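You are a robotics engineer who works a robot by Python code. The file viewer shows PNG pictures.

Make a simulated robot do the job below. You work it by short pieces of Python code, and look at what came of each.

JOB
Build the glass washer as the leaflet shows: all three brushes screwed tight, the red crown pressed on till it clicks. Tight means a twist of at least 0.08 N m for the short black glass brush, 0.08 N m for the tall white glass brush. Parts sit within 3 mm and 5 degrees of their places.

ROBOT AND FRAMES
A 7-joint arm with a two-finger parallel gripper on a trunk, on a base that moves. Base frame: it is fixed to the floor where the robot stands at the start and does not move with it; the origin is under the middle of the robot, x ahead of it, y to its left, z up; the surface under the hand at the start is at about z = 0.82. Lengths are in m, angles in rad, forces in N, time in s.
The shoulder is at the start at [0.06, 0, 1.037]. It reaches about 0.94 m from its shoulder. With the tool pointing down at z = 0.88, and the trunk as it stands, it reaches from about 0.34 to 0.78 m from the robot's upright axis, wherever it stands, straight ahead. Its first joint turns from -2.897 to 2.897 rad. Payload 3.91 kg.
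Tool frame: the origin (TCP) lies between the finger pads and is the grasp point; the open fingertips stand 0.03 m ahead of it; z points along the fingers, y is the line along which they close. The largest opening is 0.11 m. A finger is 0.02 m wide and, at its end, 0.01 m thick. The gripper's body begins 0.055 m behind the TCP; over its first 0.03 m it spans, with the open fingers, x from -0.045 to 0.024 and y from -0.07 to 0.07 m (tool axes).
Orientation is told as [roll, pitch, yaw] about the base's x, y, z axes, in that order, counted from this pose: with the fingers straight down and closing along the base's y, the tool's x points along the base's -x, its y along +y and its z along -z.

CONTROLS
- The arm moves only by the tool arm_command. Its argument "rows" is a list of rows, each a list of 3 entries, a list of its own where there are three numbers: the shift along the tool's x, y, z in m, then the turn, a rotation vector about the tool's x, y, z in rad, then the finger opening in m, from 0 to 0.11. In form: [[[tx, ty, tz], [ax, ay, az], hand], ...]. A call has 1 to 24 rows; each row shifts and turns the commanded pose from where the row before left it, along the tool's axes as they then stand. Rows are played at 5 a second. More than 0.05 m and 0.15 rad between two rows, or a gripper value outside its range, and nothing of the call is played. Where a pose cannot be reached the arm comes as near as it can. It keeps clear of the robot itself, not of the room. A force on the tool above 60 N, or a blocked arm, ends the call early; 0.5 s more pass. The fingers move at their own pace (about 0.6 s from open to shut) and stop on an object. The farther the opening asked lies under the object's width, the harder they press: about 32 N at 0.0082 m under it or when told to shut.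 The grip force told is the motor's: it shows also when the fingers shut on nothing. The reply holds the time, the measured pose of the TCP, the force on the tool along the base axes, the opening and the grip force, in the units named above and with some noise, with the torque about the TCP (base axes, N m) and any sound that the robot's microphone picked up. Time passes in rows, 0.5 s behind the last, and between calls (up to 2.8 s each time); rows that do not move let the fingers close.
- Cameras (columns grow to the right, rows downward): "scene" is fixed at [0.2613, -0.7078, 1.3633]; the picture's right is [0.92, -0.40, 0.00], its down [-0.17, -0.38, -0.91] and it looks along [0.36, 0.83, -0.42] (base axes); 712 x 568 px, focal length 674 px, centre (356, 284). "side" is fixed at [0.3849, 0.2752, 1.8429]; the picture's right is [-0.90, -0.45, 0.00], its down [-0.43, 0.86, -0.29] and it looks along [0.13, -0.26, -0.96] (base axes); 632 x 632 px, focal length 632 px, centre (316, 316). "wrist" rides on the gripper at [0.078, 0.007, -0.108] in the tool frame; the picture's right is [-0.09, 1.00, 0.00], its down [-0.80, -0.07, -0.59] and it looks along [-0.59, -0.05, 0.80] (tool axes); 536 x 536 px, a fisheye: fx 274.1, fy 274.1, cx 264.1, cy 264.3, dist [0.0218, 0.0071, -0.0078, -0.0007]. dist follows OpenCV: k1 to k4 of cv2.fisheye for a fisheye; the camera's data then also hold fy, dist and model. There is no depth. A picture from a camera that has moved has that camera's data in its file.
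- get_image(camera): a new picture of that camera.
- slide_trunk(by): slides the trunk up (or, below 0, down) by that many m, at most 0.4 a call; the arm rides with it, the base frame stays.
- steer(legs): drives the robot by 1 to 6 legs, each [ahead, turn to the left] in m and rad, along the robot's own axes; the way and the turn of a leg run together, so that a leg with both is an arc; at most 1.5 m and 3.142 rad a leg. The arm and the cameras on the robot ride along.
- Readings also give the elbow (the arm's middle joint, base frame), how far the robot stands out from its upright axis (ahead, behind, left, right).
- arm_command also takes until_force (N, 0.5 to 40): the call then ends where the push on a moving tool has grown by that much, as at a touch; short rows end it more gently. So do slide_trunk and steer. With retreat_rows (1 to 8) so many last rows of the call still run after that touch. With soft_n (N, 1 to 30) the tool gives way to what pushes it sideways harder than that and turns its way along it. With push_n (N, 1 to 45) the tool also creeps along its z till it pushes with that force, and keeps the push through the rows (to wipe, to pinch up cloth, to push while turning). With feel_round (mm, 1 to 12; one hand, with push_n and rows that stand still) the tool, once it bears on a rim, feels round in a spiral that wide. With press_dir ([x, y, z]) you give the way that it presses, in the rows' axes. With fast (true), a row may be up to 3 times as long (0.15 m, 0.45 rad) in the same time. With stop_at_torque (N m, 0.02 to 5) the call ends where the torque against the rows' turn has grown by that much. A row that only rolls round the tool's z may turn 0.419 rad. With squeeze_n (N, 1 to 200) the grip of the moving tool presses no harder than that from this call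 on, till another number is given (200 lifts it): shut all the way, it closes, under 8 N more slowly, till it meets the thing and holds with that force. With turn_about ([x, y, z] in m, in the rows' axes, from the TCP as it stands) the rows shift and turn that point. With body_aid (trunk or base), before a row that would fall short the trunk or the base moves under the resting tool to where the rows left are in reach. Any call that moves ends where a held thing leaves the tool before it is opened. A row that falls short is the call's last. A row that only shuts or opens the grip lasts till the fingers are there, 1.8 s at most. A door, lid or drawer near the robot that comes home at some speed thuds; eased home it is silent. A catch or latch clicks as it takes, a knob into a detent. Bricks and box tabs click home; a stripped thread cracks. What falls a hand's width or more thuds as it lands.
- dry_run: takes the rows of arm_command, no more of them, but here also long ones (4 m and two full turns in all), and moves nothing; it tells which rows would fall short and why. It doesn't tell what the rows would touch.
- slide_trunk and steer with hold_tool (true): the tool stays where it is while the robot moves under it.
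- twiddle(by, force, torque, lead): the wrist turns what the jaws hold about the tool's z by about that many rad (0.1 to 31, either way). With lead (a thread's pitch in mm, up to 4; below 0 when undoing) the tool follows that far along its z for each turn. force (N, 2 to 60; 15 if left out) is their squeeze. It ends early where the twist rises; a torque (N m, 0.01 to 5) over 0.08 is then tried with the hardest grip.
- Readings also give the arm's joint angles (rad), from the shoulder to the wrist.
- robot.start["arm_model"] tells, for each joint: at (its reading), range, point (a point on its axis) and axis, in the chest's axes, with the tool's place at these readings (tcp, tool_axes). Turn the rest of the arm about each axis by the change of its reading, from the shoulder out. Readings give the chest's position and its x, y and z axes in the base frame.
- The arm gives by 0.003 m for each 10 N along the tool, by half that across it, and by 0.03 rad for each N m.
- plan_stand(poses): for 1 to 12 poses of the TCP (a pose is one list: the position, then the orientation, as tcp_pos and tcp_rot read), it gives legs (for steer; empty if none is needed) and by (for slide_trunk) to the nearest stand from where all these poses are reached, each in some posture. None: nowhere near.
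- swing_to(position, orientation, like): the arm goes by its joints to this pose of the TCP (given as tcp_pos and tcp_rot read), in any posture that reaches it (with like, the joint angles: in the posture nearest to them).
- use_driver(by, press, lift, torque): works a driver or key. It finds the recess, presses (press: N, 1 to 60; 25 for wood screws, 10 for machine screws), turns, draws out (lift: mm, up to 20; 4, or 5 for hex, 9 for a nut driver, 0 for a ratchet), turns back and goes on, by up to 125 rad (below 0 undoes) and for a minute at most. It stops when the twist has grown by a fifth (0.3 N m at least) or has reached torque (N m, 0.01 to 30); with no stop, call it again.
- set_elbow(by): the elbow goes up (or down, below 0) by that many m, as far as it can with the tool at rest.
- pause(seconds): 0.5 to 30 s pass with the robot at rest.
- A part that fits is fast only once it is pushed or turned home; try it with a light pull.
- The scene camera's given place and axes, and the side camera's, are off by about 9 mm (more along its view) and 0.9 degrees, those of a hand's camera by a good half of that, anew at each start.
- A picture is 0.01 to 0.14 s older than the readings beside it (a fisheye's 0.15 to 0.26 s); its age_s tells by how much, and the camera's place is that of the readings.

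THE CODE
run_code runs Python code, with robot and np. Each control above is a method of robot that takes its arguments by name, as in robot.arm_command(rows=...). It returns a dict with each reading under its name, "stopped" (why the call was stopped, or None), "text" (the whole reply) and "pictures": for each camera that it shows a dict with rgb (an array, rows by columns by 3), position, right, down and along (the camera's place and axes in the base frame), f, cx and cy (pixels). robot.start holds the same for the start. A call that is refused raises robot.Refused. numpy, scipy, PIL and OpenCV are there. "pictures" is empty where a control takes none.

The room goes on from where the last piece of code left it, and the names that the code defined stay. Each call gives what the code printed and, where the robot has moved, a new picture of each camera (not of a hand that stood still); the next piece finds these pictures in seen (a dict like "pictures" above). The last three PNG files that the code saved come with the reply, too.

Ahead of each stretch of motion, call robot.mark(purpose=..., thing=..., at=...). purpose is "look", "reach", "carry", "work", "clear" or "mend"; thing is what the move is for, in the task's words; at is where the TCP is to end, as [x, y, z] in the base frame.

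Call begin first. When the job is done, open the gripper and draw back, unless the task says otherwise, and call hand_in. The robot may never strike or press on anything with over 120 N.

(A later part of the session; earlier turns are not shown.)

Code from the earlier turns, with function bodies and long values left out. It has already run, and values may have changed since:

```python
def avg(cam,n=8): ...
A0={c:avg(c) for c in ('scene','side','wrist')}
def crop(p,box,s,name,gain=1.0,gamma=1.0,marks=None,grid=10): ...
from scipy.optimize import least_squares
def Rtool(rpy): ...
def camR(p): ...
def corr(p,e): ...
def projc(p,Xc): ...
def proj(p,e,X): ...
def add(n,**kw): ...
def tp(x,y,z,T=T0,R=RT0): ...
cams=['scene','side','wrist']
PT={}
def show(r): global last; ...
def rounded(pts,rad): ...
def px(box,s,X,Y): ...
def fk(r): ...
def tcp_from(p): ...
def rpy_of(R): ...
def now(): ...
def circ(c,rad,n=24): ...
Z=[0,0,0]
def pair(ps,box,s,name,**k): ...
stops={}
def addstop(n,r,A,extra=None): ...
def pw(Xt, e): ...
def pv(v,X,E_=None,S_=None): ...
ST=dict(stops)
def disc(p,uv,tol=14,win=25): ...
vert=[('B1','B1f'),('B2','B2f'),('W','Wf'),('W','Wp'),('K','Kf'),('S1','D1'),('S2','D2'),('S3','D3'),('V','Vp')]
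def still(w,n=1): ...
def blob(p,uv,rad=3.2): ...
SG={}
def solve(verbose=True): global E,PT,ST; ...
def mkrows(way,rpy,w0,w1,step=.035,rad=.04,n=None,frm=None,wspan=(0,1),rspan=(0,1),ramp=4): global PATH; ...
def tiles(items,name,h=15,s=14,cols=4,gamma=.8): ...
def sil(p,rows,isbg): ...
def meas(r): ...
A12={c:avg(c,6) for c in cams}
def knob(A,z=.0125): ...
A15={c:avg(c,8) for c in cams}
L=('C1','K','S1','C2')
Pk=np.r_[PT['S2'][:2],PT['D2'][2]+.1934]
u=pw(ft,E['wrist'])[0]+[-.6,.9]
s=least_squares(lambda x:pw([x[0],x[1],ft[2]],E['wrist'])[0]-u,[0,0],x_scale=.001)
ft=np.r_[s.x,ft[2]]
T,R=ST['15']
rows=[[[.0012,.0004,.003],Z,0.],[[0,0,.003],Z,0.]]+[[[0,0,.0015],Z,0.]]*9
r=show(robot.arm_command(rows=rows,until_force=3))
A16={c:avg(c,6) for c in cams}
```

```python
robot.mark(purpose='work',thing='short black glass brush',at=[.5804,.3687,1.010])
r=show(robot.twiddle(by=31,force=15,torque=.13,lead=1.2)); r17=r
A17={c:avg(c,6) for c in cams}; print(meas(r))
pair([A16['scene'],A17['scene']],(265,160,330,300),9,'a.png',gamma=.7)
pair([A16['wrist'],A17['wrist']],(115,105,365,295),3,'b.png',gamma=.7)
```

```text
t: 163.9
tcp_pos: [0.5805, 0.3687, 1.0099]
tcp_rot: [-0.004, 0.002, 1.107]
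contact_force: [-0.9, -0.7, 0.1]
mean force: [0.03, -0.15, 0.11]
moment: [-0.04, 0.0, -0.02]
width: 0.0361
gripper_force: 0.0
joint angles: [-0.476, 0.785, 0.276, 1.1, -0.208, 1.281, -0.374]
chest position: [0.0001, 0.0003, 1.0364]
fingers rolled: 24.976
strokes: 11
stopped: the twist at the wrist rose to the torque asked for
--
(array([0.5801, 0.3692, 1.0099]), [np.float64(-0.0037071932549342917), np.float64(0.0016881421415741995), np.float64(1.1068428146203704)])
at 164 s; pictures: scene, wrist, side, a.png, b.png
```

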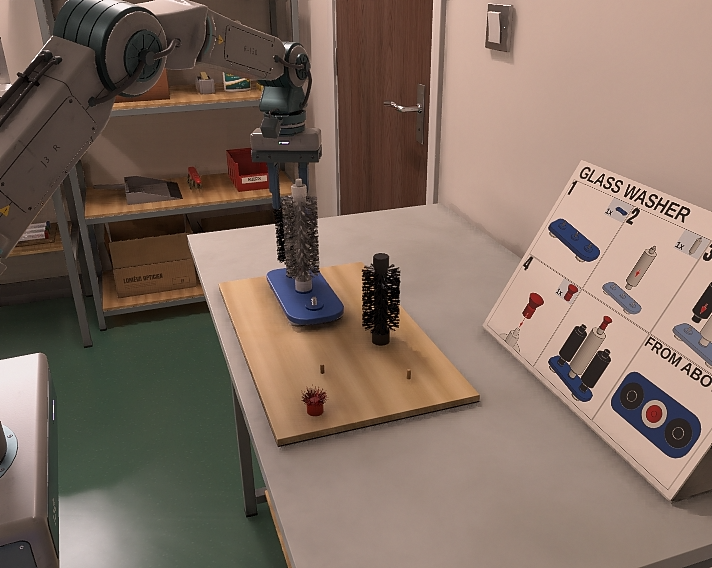

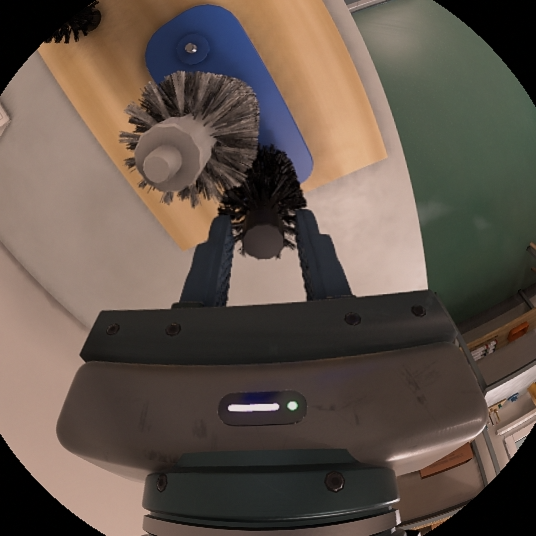

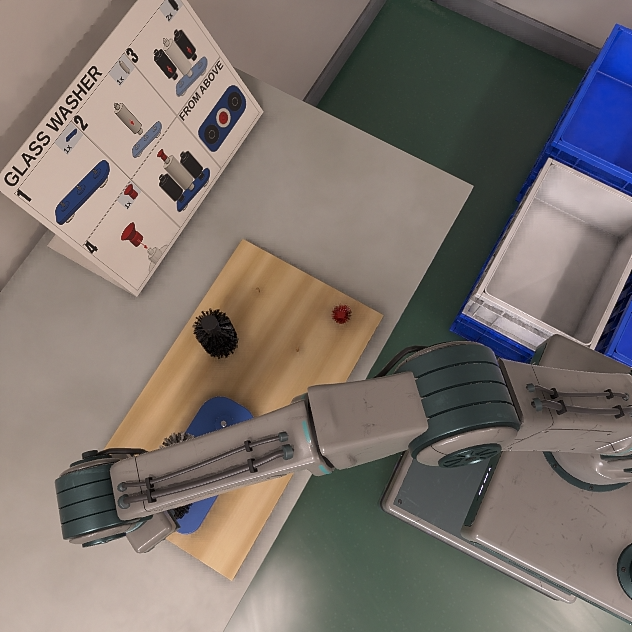

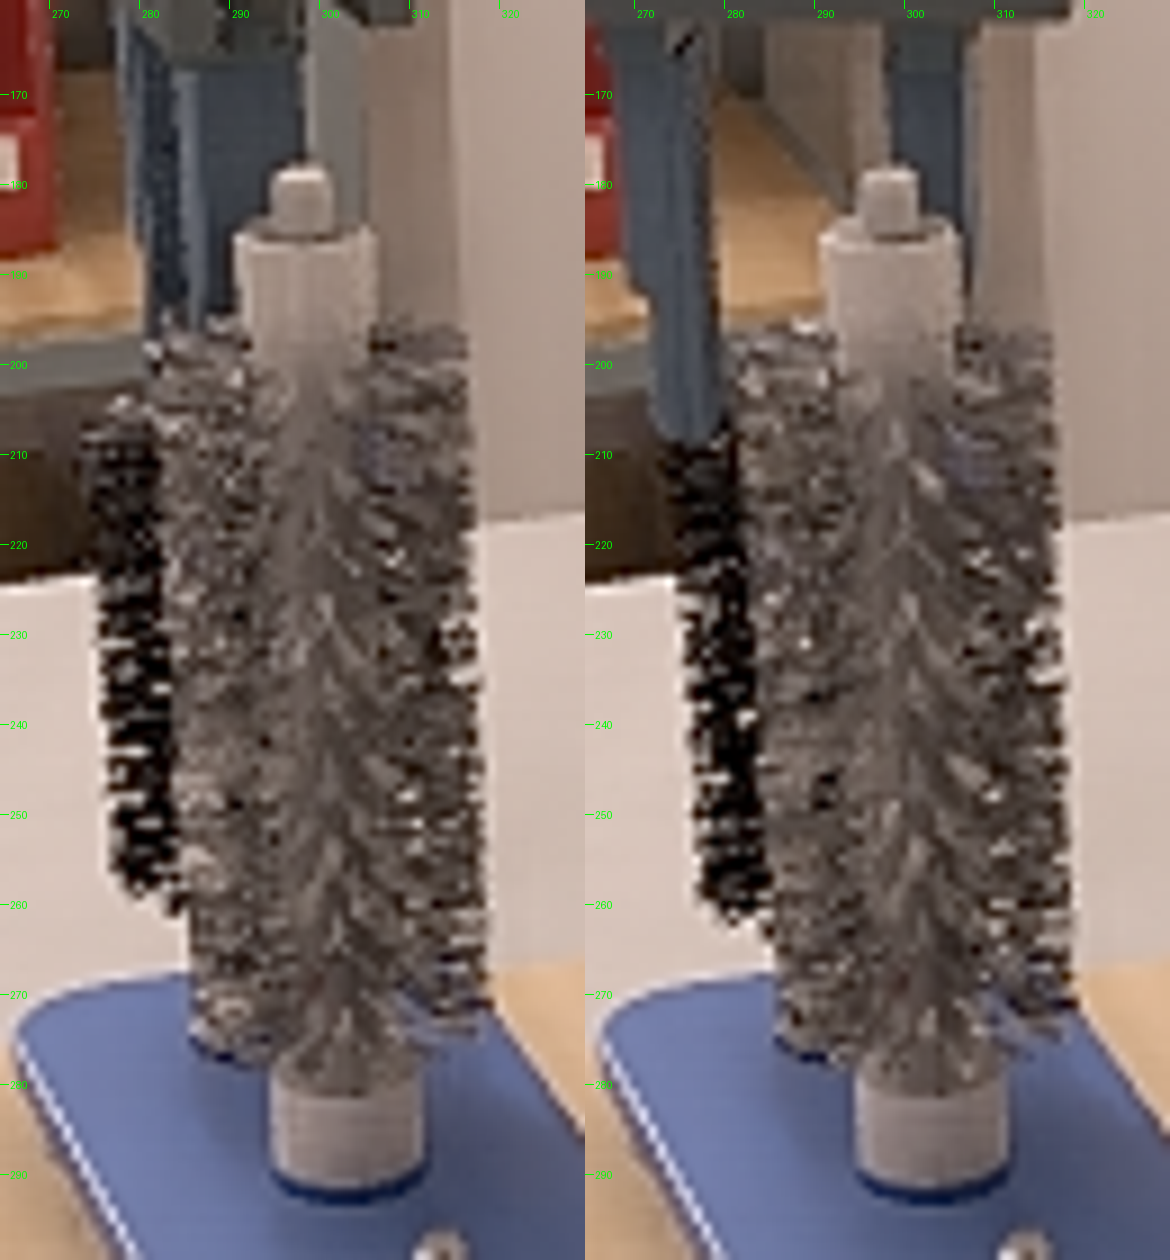

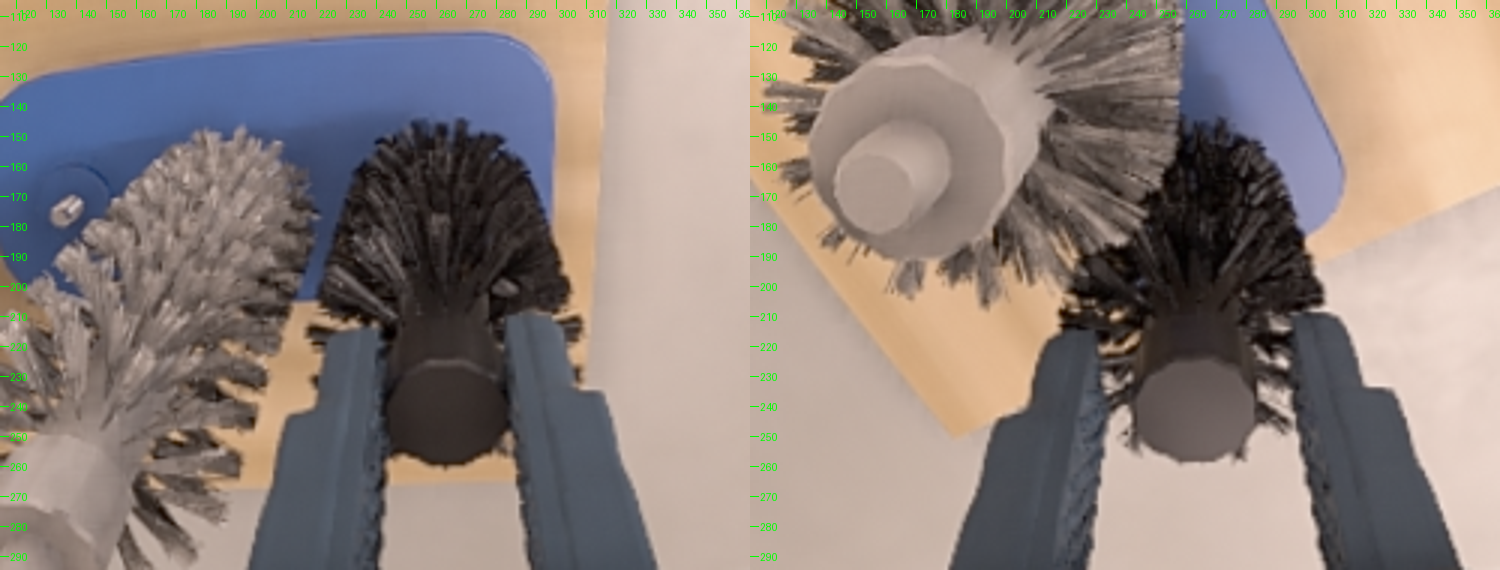

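```python
CMD=meas(r17)
p0=CMD[0]; tgt=np.array([.6415,.1236,.9856])
rows=mkrows([[p0[0],p0[1],1.115],[.612,.26,1.112],[.6415,.1236,1.06],tgt],[0,0,0],.036,.036,rad=[.04,.05,.045],rspan=(.14,.85))
for q in PATH[1:]:
    assert np.linalg.norm((q-PT['S2'])[:2])>.06 or q[2]>1.095,q
print(len(rows),robot.dry_run(rows=rows)['text'])
robot.mark(purpose='reach',thing='short black glass brush',at=tgt.tolist())
r=show(robot.arm_command(rows=rows+still(.036,2))); r18=r; CMD=(tgt,[0,0,0])
A18={c:avg(c,6) for c in cams}; addstop('18',r,A18)
crop(A18['wrist'],(200,180,330,310),9,'a.png',gamma=.55,marks=pw(circ([0,0,.0125],.0115),E['wrist']))
pair([A0['side'],A18['side']],(130,385,270,545),5,'b.png',gamma=.7,marks=pv('side0',np.r_[circ(PT['D3']+[0,0,.1429],.0112),[PT['S1'],PT['Pk']]]))
L=('C2','K','S1','C3')
tiles([(A18['wrist'],pv('w18',PT[n])[0]) for n in L],'c.png',h=12,s=16,cols=4)
for n in L: print(n,pv('w18',PT[n])[0])
```

```text
17 every row is in reach
t: 167.8
tcp_pos: [0.6406, 0.1225, 0.9872]
tcp_rot: [0.003, 0.001, 0.002]
contact_force: [-0.4, -0.1, 0.0]
mean force: [-0.08, -0.19, -0.1]
moment: [-0.02, -0.02, 0.0]
width: 0.0361
gripper_force: 0.2
joint angles: [-0.188, 0.663, 0.03, 1.37, -0.019, 1.108, 0.218]
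joints allow a turn about the tool's z of: [3.316, -3.84]
chest position: [0.0, 0.0002, 1.0364]
--
stop 18 [0.6407 0.1225 0.9862] [0.0027 0.0002 0.0026]
C2 [117.8632 235.6895]
K [100.2028  38.0384]
S1 [391.7365  99.1033]
C3 [477.4628 230.7276]
at 168 s; pictures: scene, wrist, side, a.png, b.png, c.png
```

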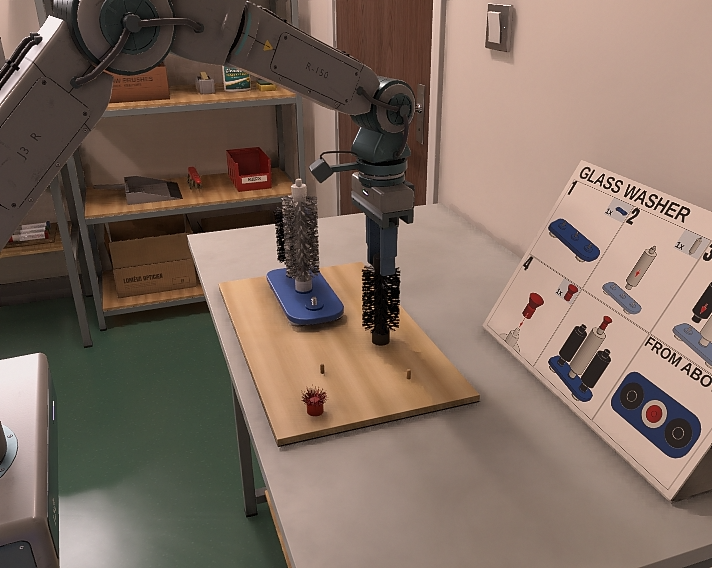

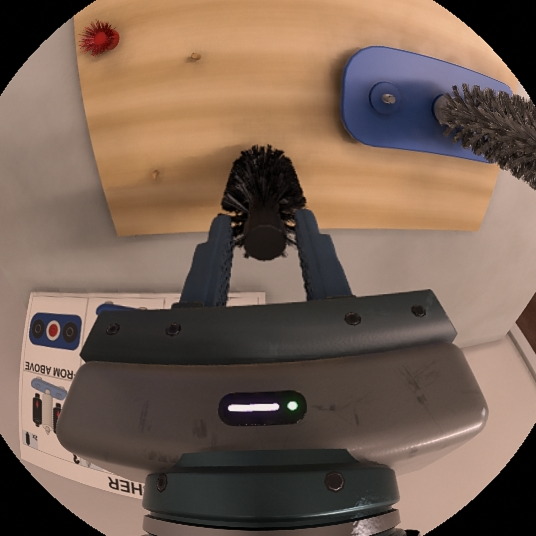

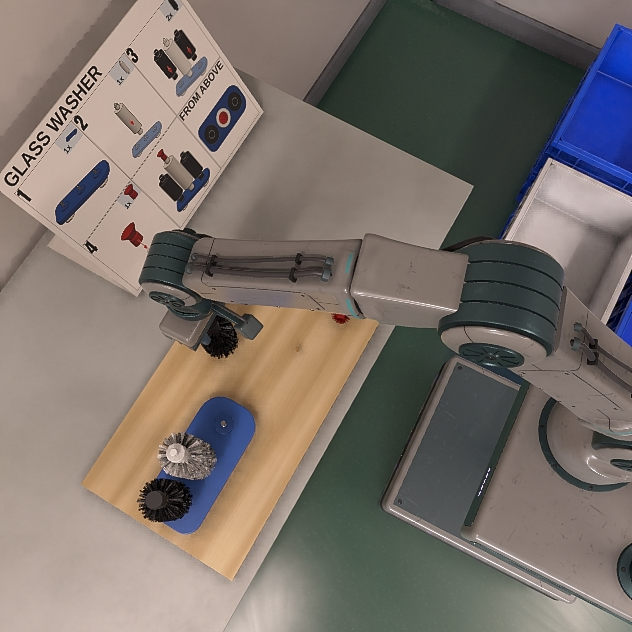

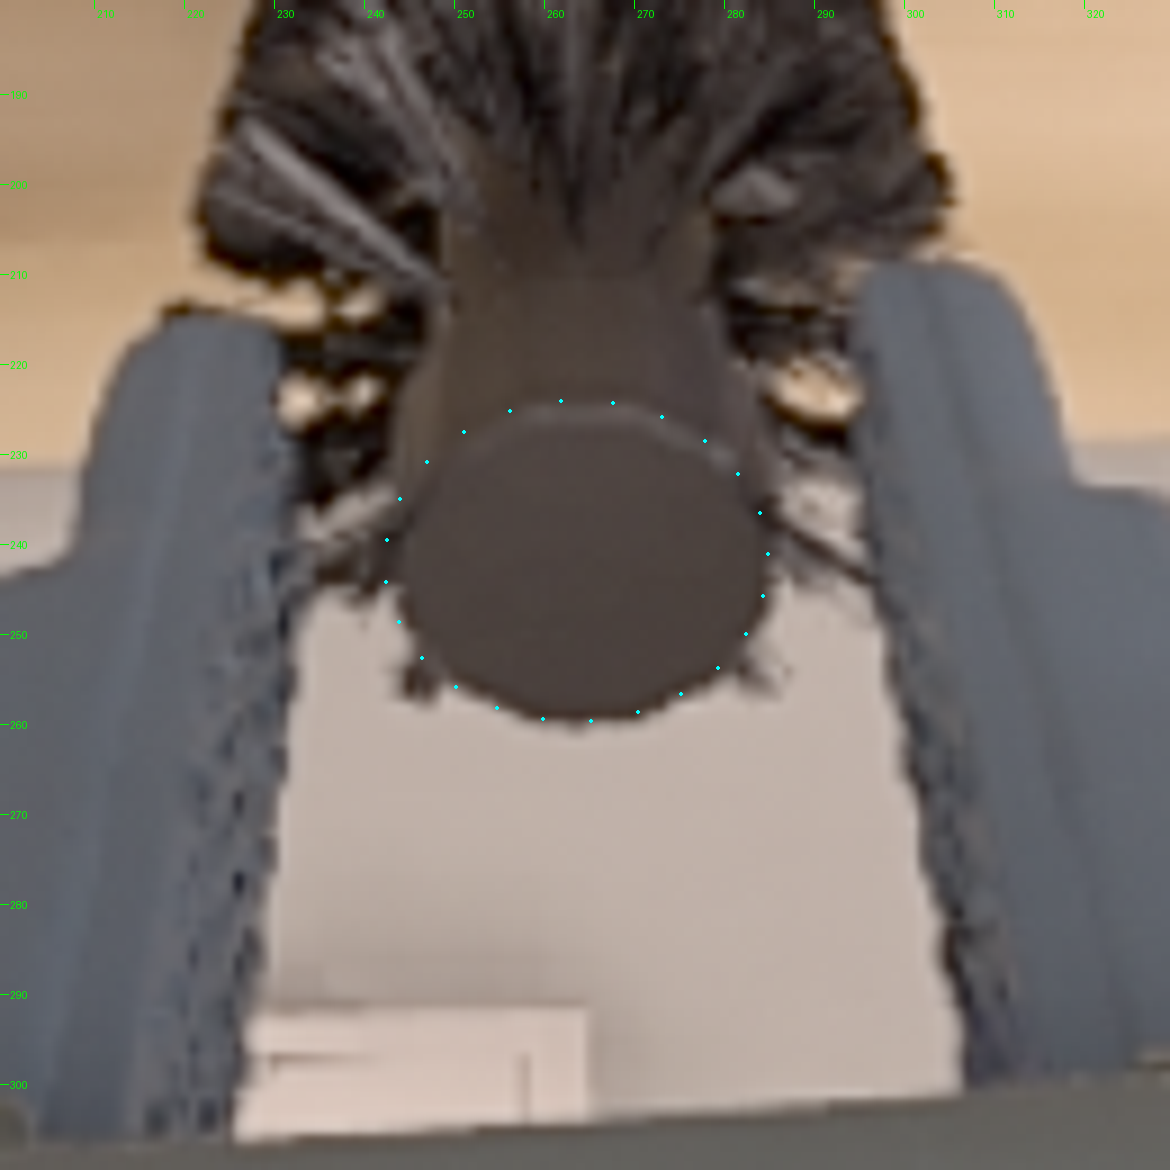

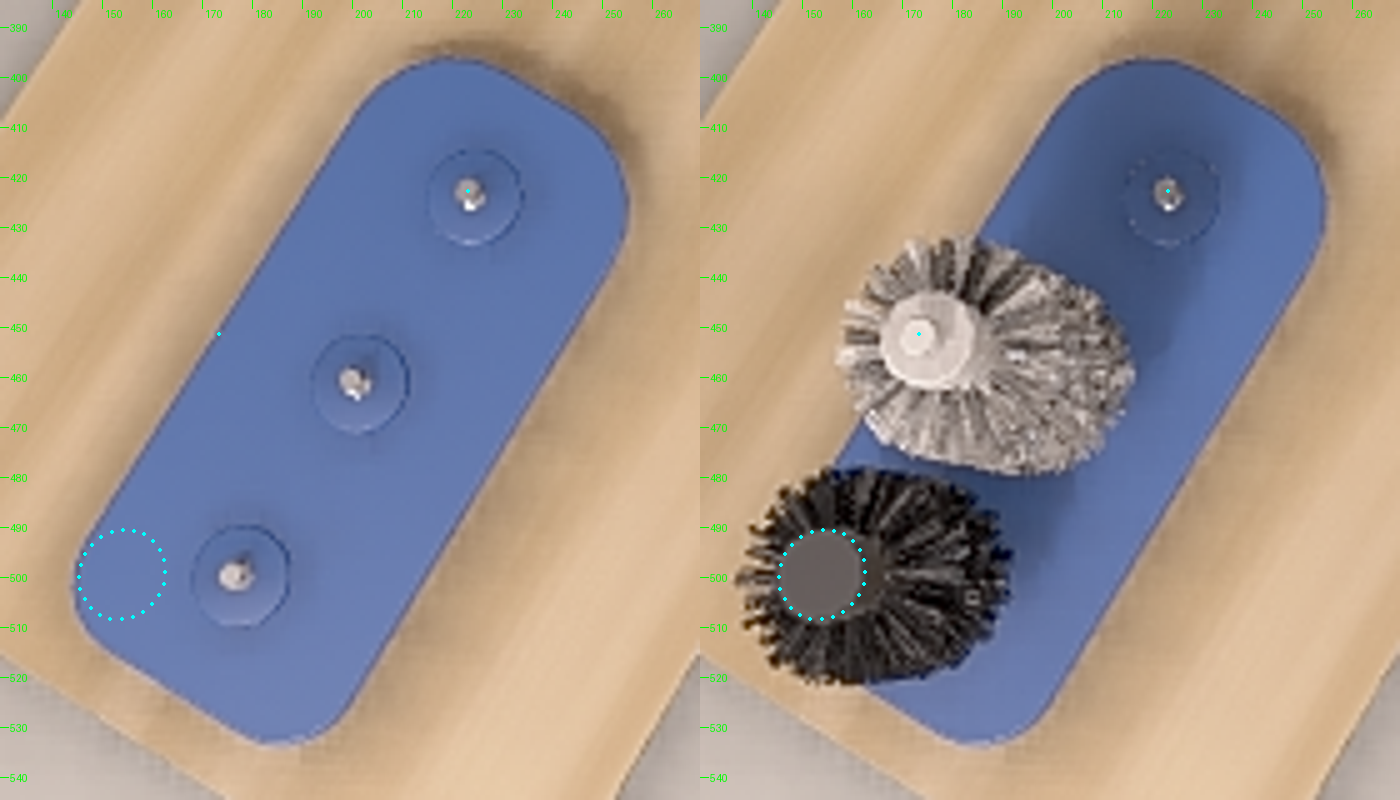

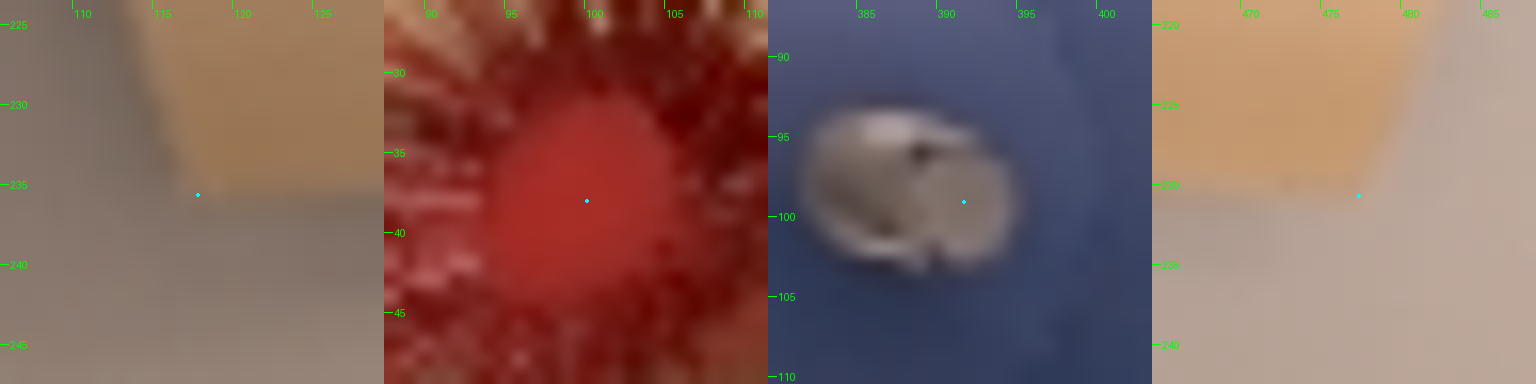

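```python
r=show(robot.arm_command(rows=still(0.,3))); r19=r
A19={c:avg(c,5) for c in cams}
robot.mark(purpose='carry',thing='short black glass brush',at=[.5733,.2368,1.015])
lift=[[[0,0,-d],Z,0.] for d in(.001,.002,.003,.004,.005,.006)]
CMD=(np.array([.6409,.1228,.9860+.021]),[.002,0,.002])
tgt=np.array([.5733,.2367,1.031])
rows=mkrows([[.638,.128,1.052],[.5733,.234,1.05],tgt],[0,0,0],0,0,rad=[.04,.019],step=.028,ramp=3)
print(len(rows))
r=show(robot.arm_command(rows=lift+rows+still(0.,2))); CMD=(tgt,[0,0,0]); r20=r
A20={c:avg(c,8) for c in cams}; addstop('20',r,A20)
pair([A18['wrist'],A19['wrist'],A20['wrist']],(210,135,320,270),5,'a.png',gamma=.6)
T,R=stops['20']; F=T+R@[0,0,.1557]; print(F)
crop(A20['scene'],(280,260,350,320),16,'b.png',gamma=.7,marks=pv('scene0',np.r_[circ(F,.0135),circ(PT['S1'],.004,8)]))
L=('C1','C2','C4','K','Pk')
tiles([(A20['wrist'],pv('w20',PT[n])[0]) for n in L],'c.png',h=12,s=16,cols=3)
for n in L: print(n,pv('w20',PT[n])[0])
```

```text
t: 168.8
tcp_pos: [0.6415, 0.123, 0.987]
tcp_rot: [0.0, 0.0, -0.008]
contact_force: [-0.1, -0.8, 0.0]
mean force: [-0.09, -0.01, -0.03]
moment: [0.0, 0.01, 0.01]
width: 0.0225
gripper_force: 32.1
joint angles: [-0.19, 0.663, 0.028, 1.368, -0.017, 1.11, 0.227]
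joints allow a turn about the tool's z of: [3.316, -3.84]
chest position: [0.0001, 0.0002, 1.0364]
--
10
t: 172.5
tcp_pos: [0.5739, 0.2373, 1.0313]
tcp_rot: [0.0, 0.0, -0.008]
contact_force: [-0.3, -0.6, -1.7]
mean force: [0.05, -0.14, -1.01]
moment: [0.02, 0.0, 0.0]
width: 0.0225
gripper_force: 32.0
joint angles: [-0.394, 0.548, 0.058, 1.436, -0.031, 1.157, 0.463]
joints allow a turn about the tool's z of: [3.142, -4.014]
chest position: [0.0001, 0.0002, 1.0364]
--
stop 20 [0.5739 0.2376 1.031 ] [ 0.0012 -0.0004 -0.0074]
[0.574  0.2378 0.8753]
C1 [31.2291 90.5645]
C2 [ 87.0737 264.1479]
C4 [425.669   55.3794]
K [ 52.3199 128.3601]
Pk [398.5575 272.0398]
at 173 s; pictures: scene, wrist, side, a.png, b.png, c.png
```

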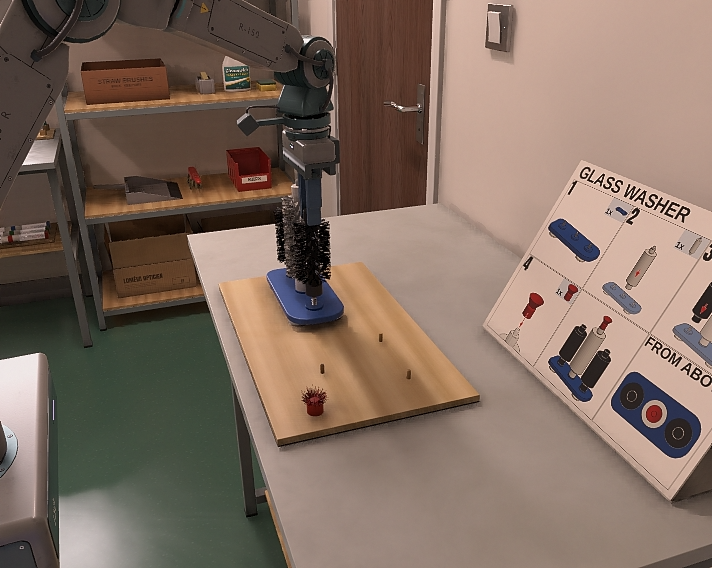

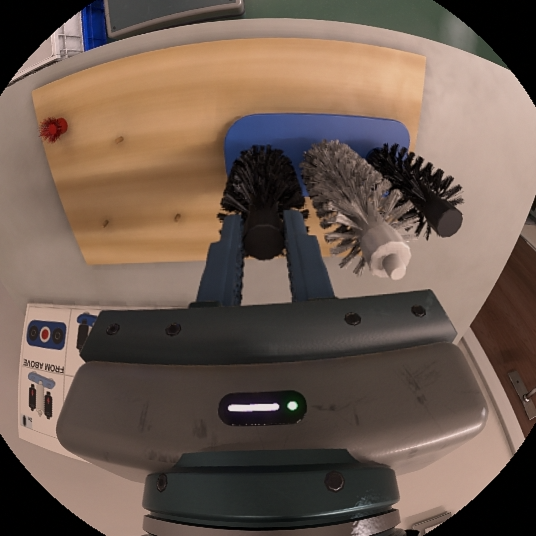

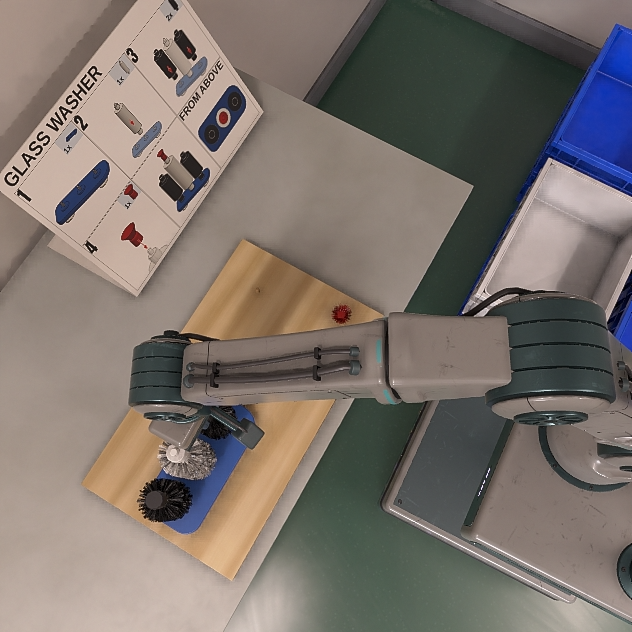

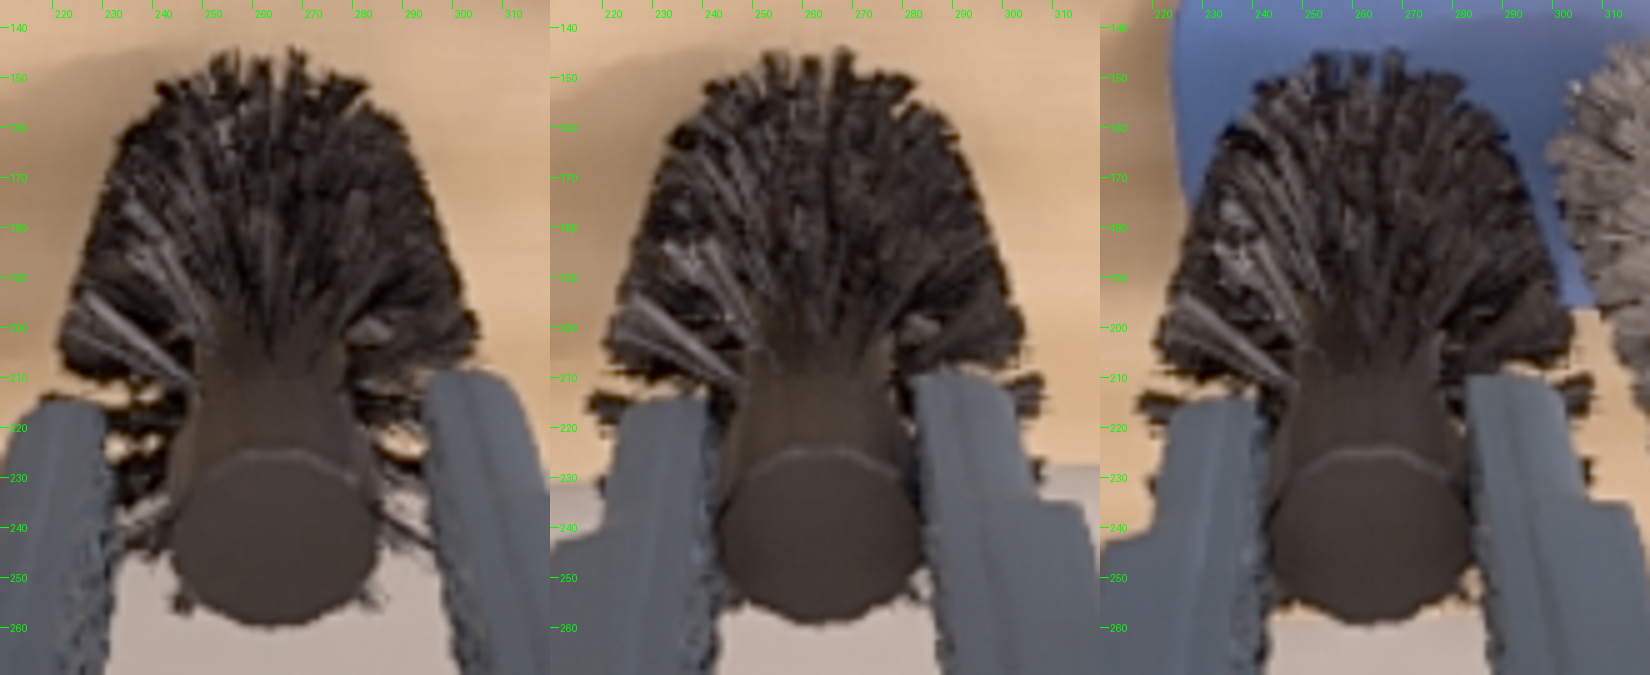

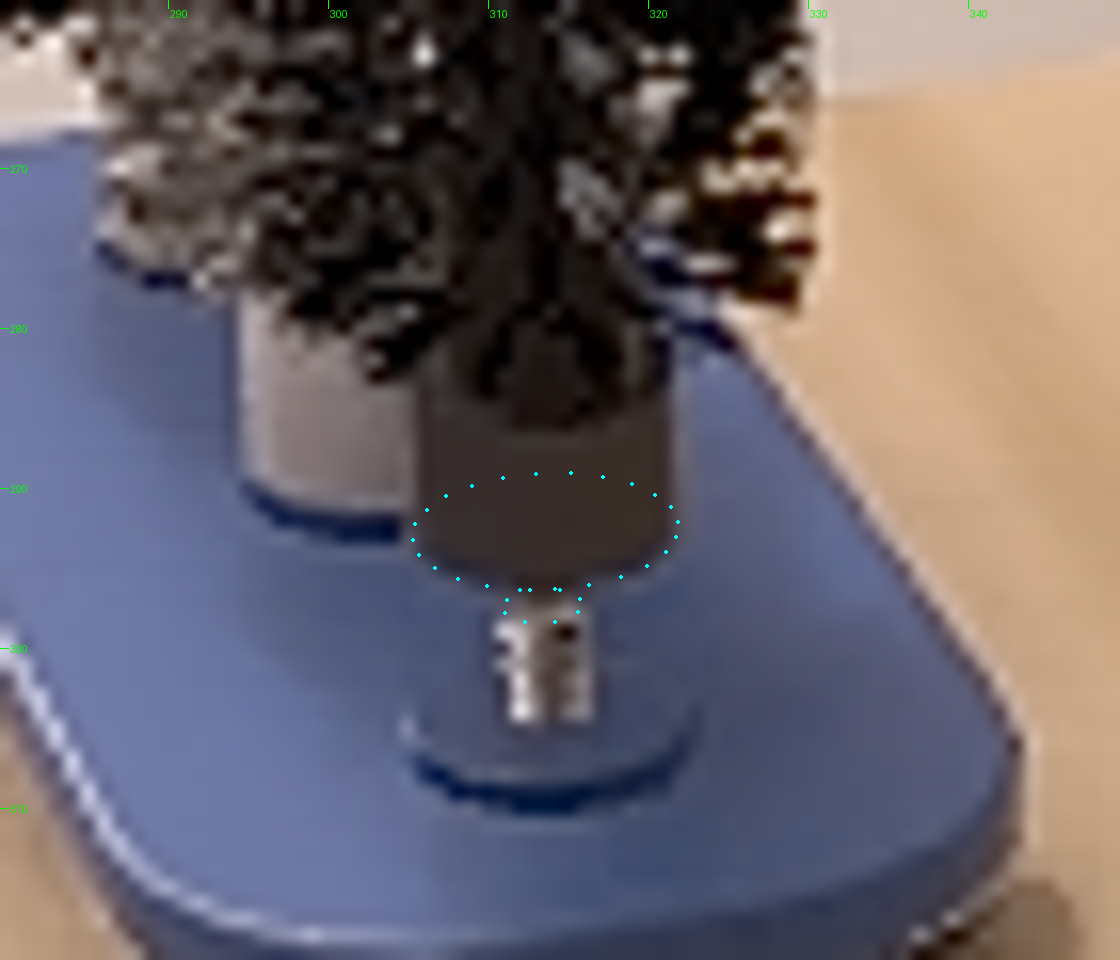

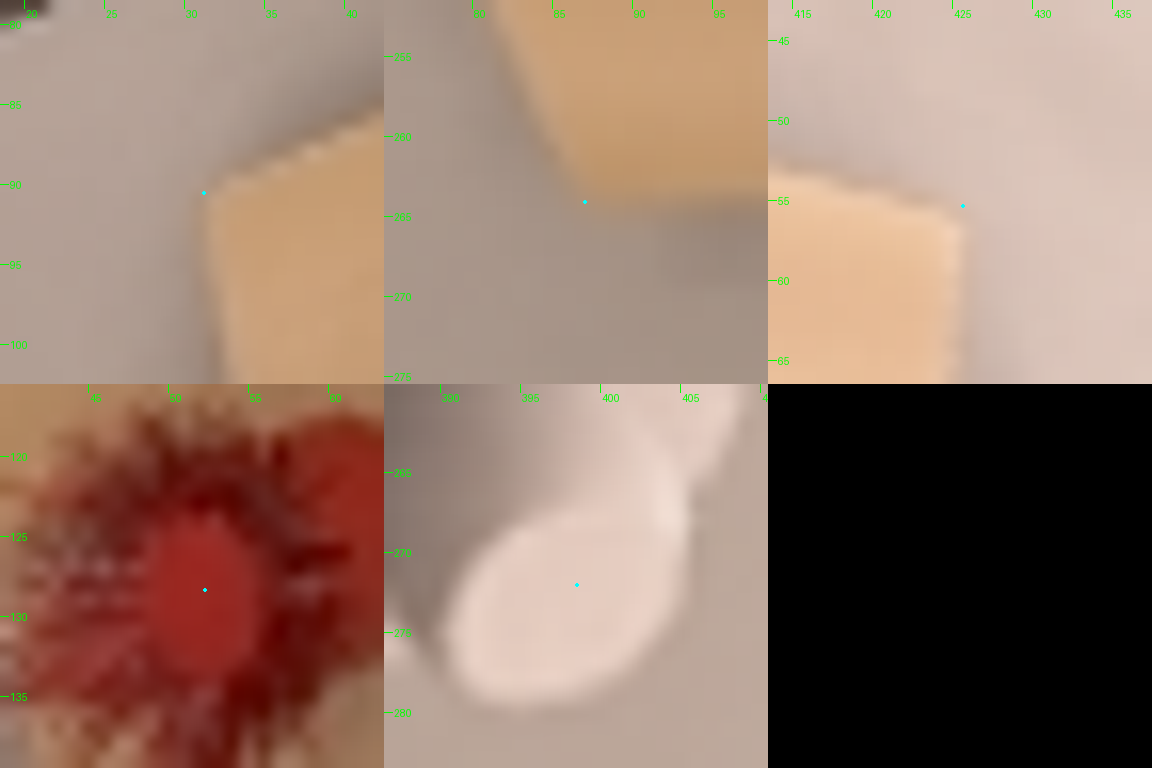

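```python
rows=[[[.0002,-.0006,.003],Z,0.],[[0,0,.003],Z,0.]]+[[[0,0,.0015],Z,0.]]*10
r=show(robot.arm_command(rows=rows,until_force=3)); r21=r
A21={c:avg(c,6) for c in cams}; m=meas(r); print(m)
if r['stopped'] and 1.0135<m[0][2]<1.0175 and np.linalg.norm(m[0][:2]-[.5734,.2367])<.0015:
    robot.mark(purpose='work',thing='short black glass brush',at=[.5734,.2367,1.010])
    r=show(robot.twiddle(by=31,force=15,torque=.13,lead=1.2)); r22=r
    A22={c:avg(c,6) for c in cams}; print(meas(r))
    pair([A21['scene'],A22['scene']],(285,265,340,320),13,'a.png',gamma=.7)
    pair([A21['wrist'],A22['wrist']],(165,105,415,295),3,'b.png',gamma=.7)
crop(A21['scene'],(292,378,338,422),24,'c.png',gamma=.7,marks=pv('scene0',np.r_[circ(PT['Kf'],.0108),circ(PT['Kf']+[0,0,.015],.0108),circ(PT['K'],.007),circ(PT['Kf']+[0,0,.03],.017,36)]))
```

```text
t: 175.0
tcp_pos: [0.5724, 0.2368, 1.0159]
tcp_rot: [-0.001, -0.001, -0.008]
contact_force: [-1.5, -1.1, -0.3]
moment: [-0.07, -0.03, 0.01]
width: 0.0225
gripper_force: 31.5
joint angles: [-0.394, 0.559, 0.056, 1.463, -0.033, 1.119, 0.463]
joints allow a turn about the tool's z of: [3.142, -4.014]
chest position: [-0.0001, 0.0002, 1.0364]
stopped in row 10: the force on the tool changed by as much as was asked; the commanded pose now lies on the row's line, as far along as the tool got
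--
(array([0.5729, 0.2367, 1.0154]), [np.float64(-0.00031561691639466036), np.float64(0.00018306386061833812), np.float64(-0.006623858976634758)])
t: 235.7
tcp_pos: [0.574, 0.2371, 1.0098]
tcp_rot: [-0.002, -0.003, -0.011]
contact_force: [0.1, 0.4, 0.3]
mean force: [0.0, -0.26, -0.02]
moment: [-0.04, -0.02, 0.0]
width: 0.0361
gripper_force: 0.1
joint angles: [-0.428, 0.565, 0.007, 1.468, -0.007, 1.107, 0.449]
chest position: [0.0001, 0.0002, 1.0359]
fingers rolled: 24.853
strokes: 11
stopped: the twist at the wrist rose to the torque asked for
--
(array([0.5738, 0.2373, 1.0098]), [np.float64(-0.0019362933258592735), np.float64(-0.0018958527161226355), np.float64(-0.011318295851554626)])
at 236 s; pictures: scene, wrist, side, a.png, b.png, c.png
```

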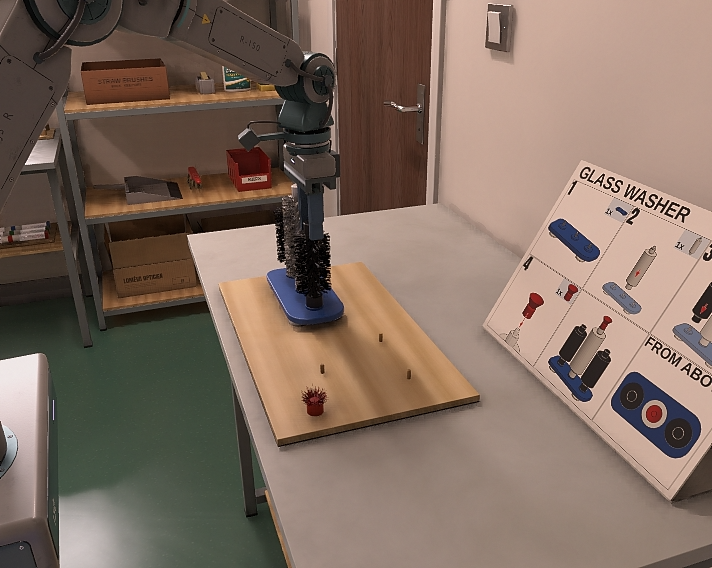

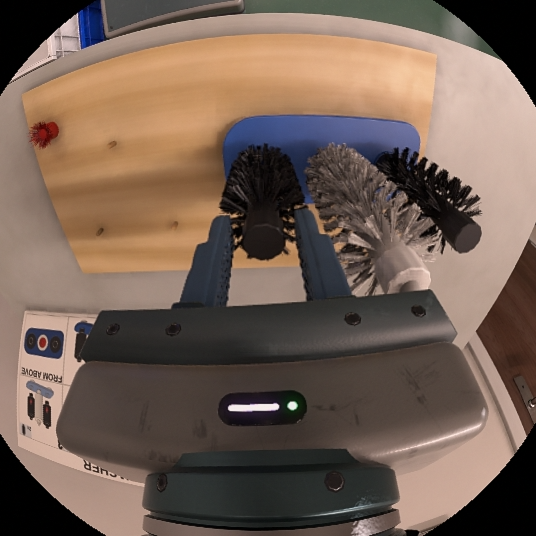

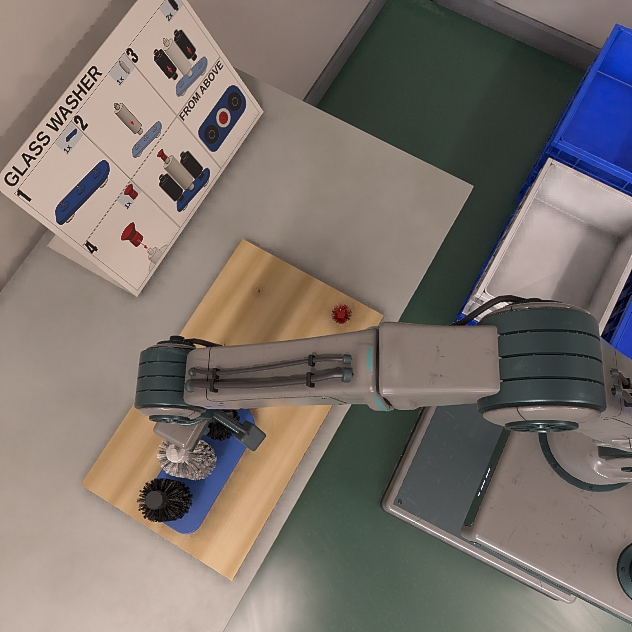

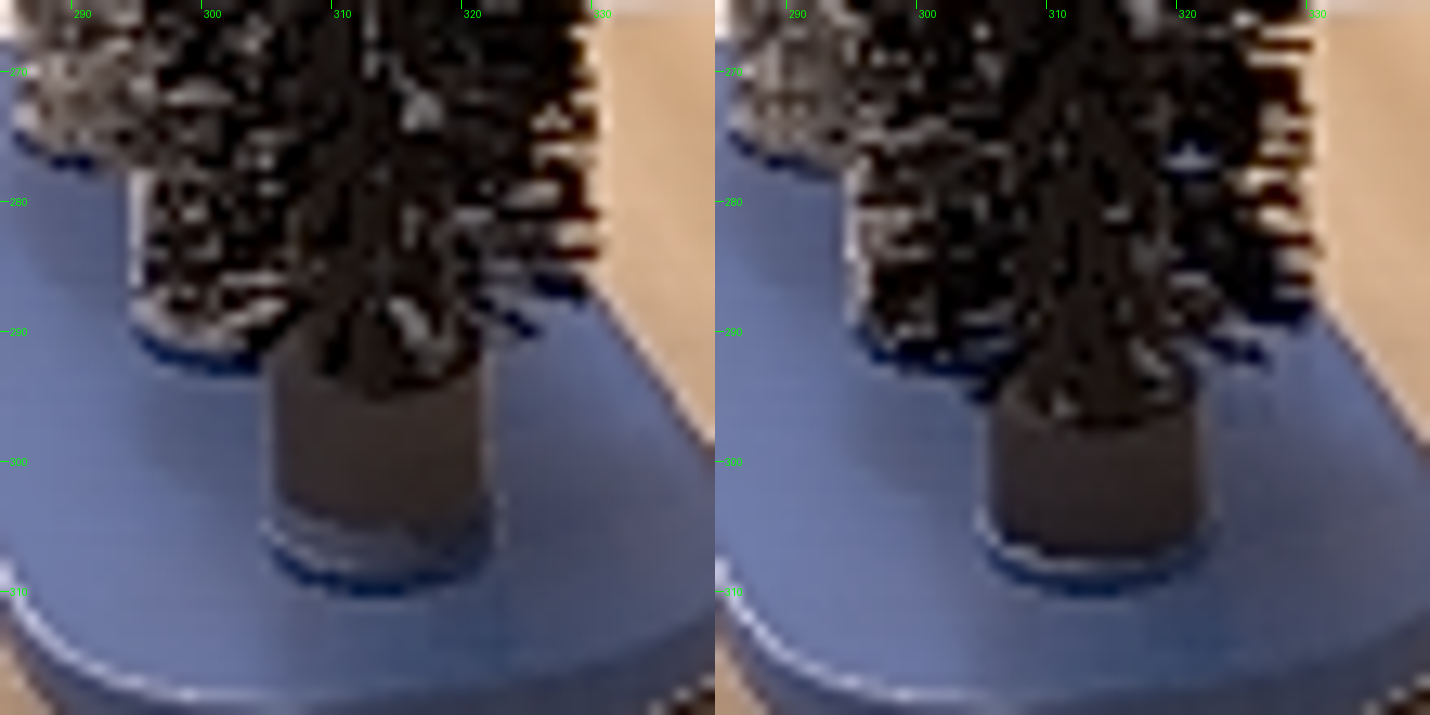

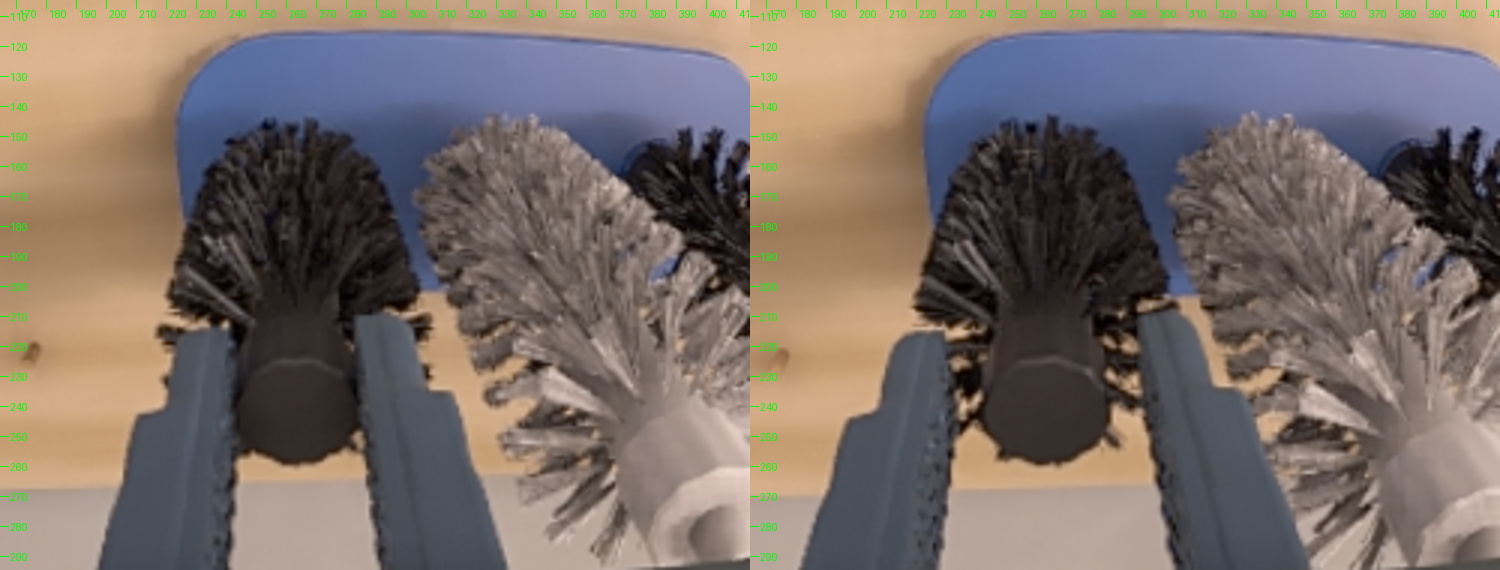

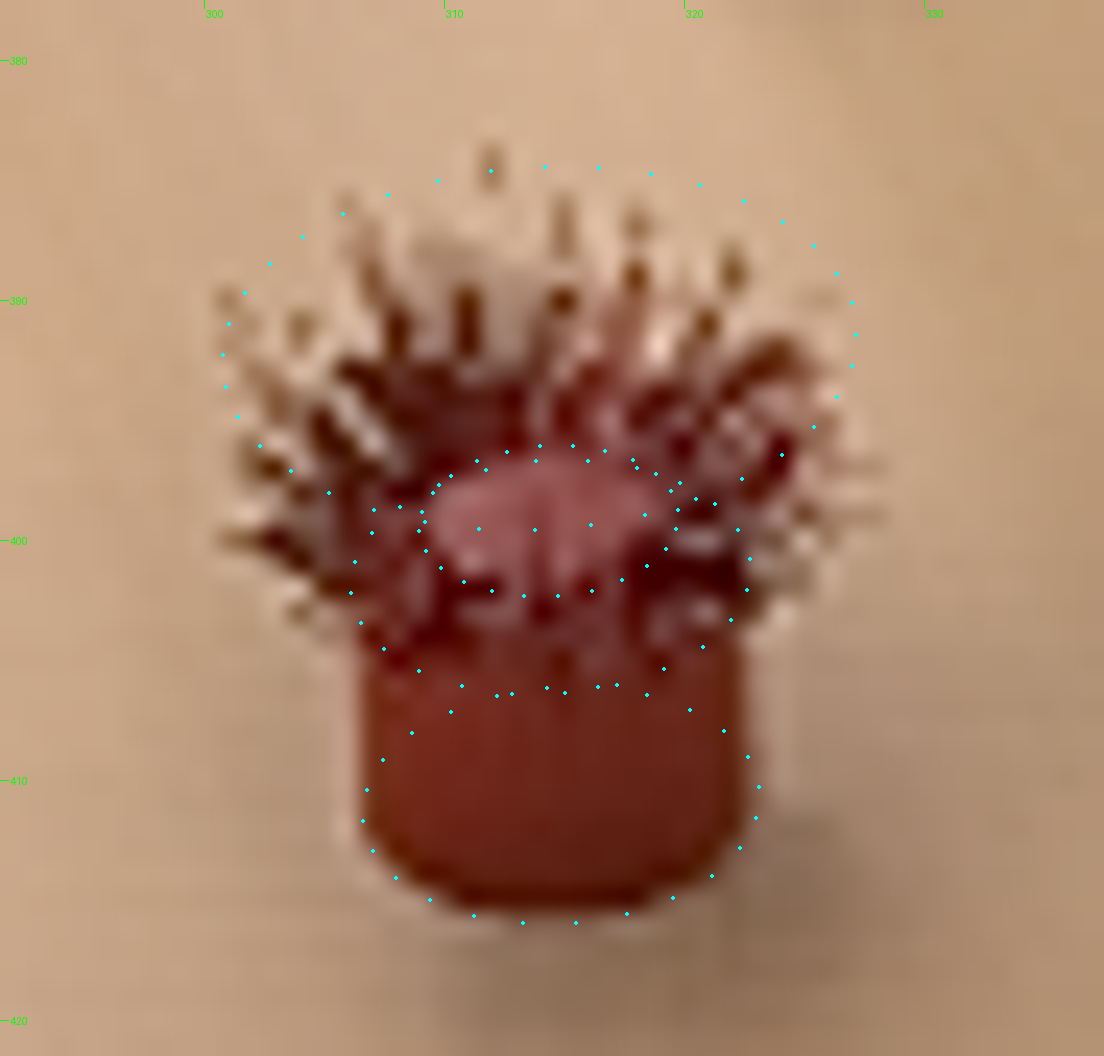

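```python
CMD=meas(r22)
p0=CMD[0]; tgt=np.array([.4891,-.0076,.8635])
rows=mkrows([[p0[0],p0[1],1.07],[.53,.11,1.03],[.4891,-.0076,.94],tgt],[0,0,0],.036,.052,rad=[.025,.06,.04],wspan=(.3,.5),rspan=(.2,.8))
for rw in rows: rw[2]=.036 if rw[2]<.044 else .052
print(PATH[:7]); print(len(rows),robot.dry_run(rows=rows)['text'])
robot.mark(purpose='reach',thing='red crown',at=tgt.tolist())
r=show(robot.arm_command(rows=rows+still(.052,2))); r23=r; CMD=(tgt,[0,0,0])
A23={c:avg(c,6) for c in cams}; addstop('23',r,A23)
zk=stops['23'][0][2]-PT['K'][2]
crop(A23['wrist'],(200,180,330,310),9,'a.png',gamma=.7,marks=pw(np.r_[circ([0,0,zk],.007),circ([0,0,zk+.0186],.0105)],E['wrist']))
crop(A23['scene'],(280,350,350,430),12,'b.png',gamma=.7)
pair([A18['side'],A23['side']],(130,385,270,545),5,'c.png',gamma=.7,marks=pv('side0',np.r_[circ(PT['D3']+[0,0,.1429],.0112),circ(PT['D1']+[0,0,.1429],.0112),[PT['Pk']]]))
```

```text
[[0.5738 0.2373 1.0098]
 [0.5738 0.2373 1.0141]
 [0.5738 0.2373 1.027 ]
 [0.5737 0.2372 1.0484]
 [0.5672 0.2182 1.0638]
 [0.5565 0.1871 1.0542]
 [0.5459 0.1561 1.0444]]
16 every row is in reach
t: 239.4
tcp_pos: [0.488, -0.0075, 0.8646]
tcp_rot: [0.002, -0.006, -0.003]
contact_force: [0.3, -1.0, -0.7]
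mean force: [0.14, 0.26, -0.12]
moment: [0.01, 0.02, -0.02]
width: 0.052
gripper_force: 0.0
joint angles: [-0.03, 0.506, -0.059, 2.103, 0.061, 0.529, -0.072]
joints allow a turn about the tool's z of: [4.014, -4.014]
chest position: [0.0001, 0.0002, 1.0359]
--
stop 23 [ 0.4883 -0.0076  0.8637] [ 0.0017 -0.0061 -0.003 ]
at 239 s; pictures: scene, wrist, side, a.png, b.png, c.png
```

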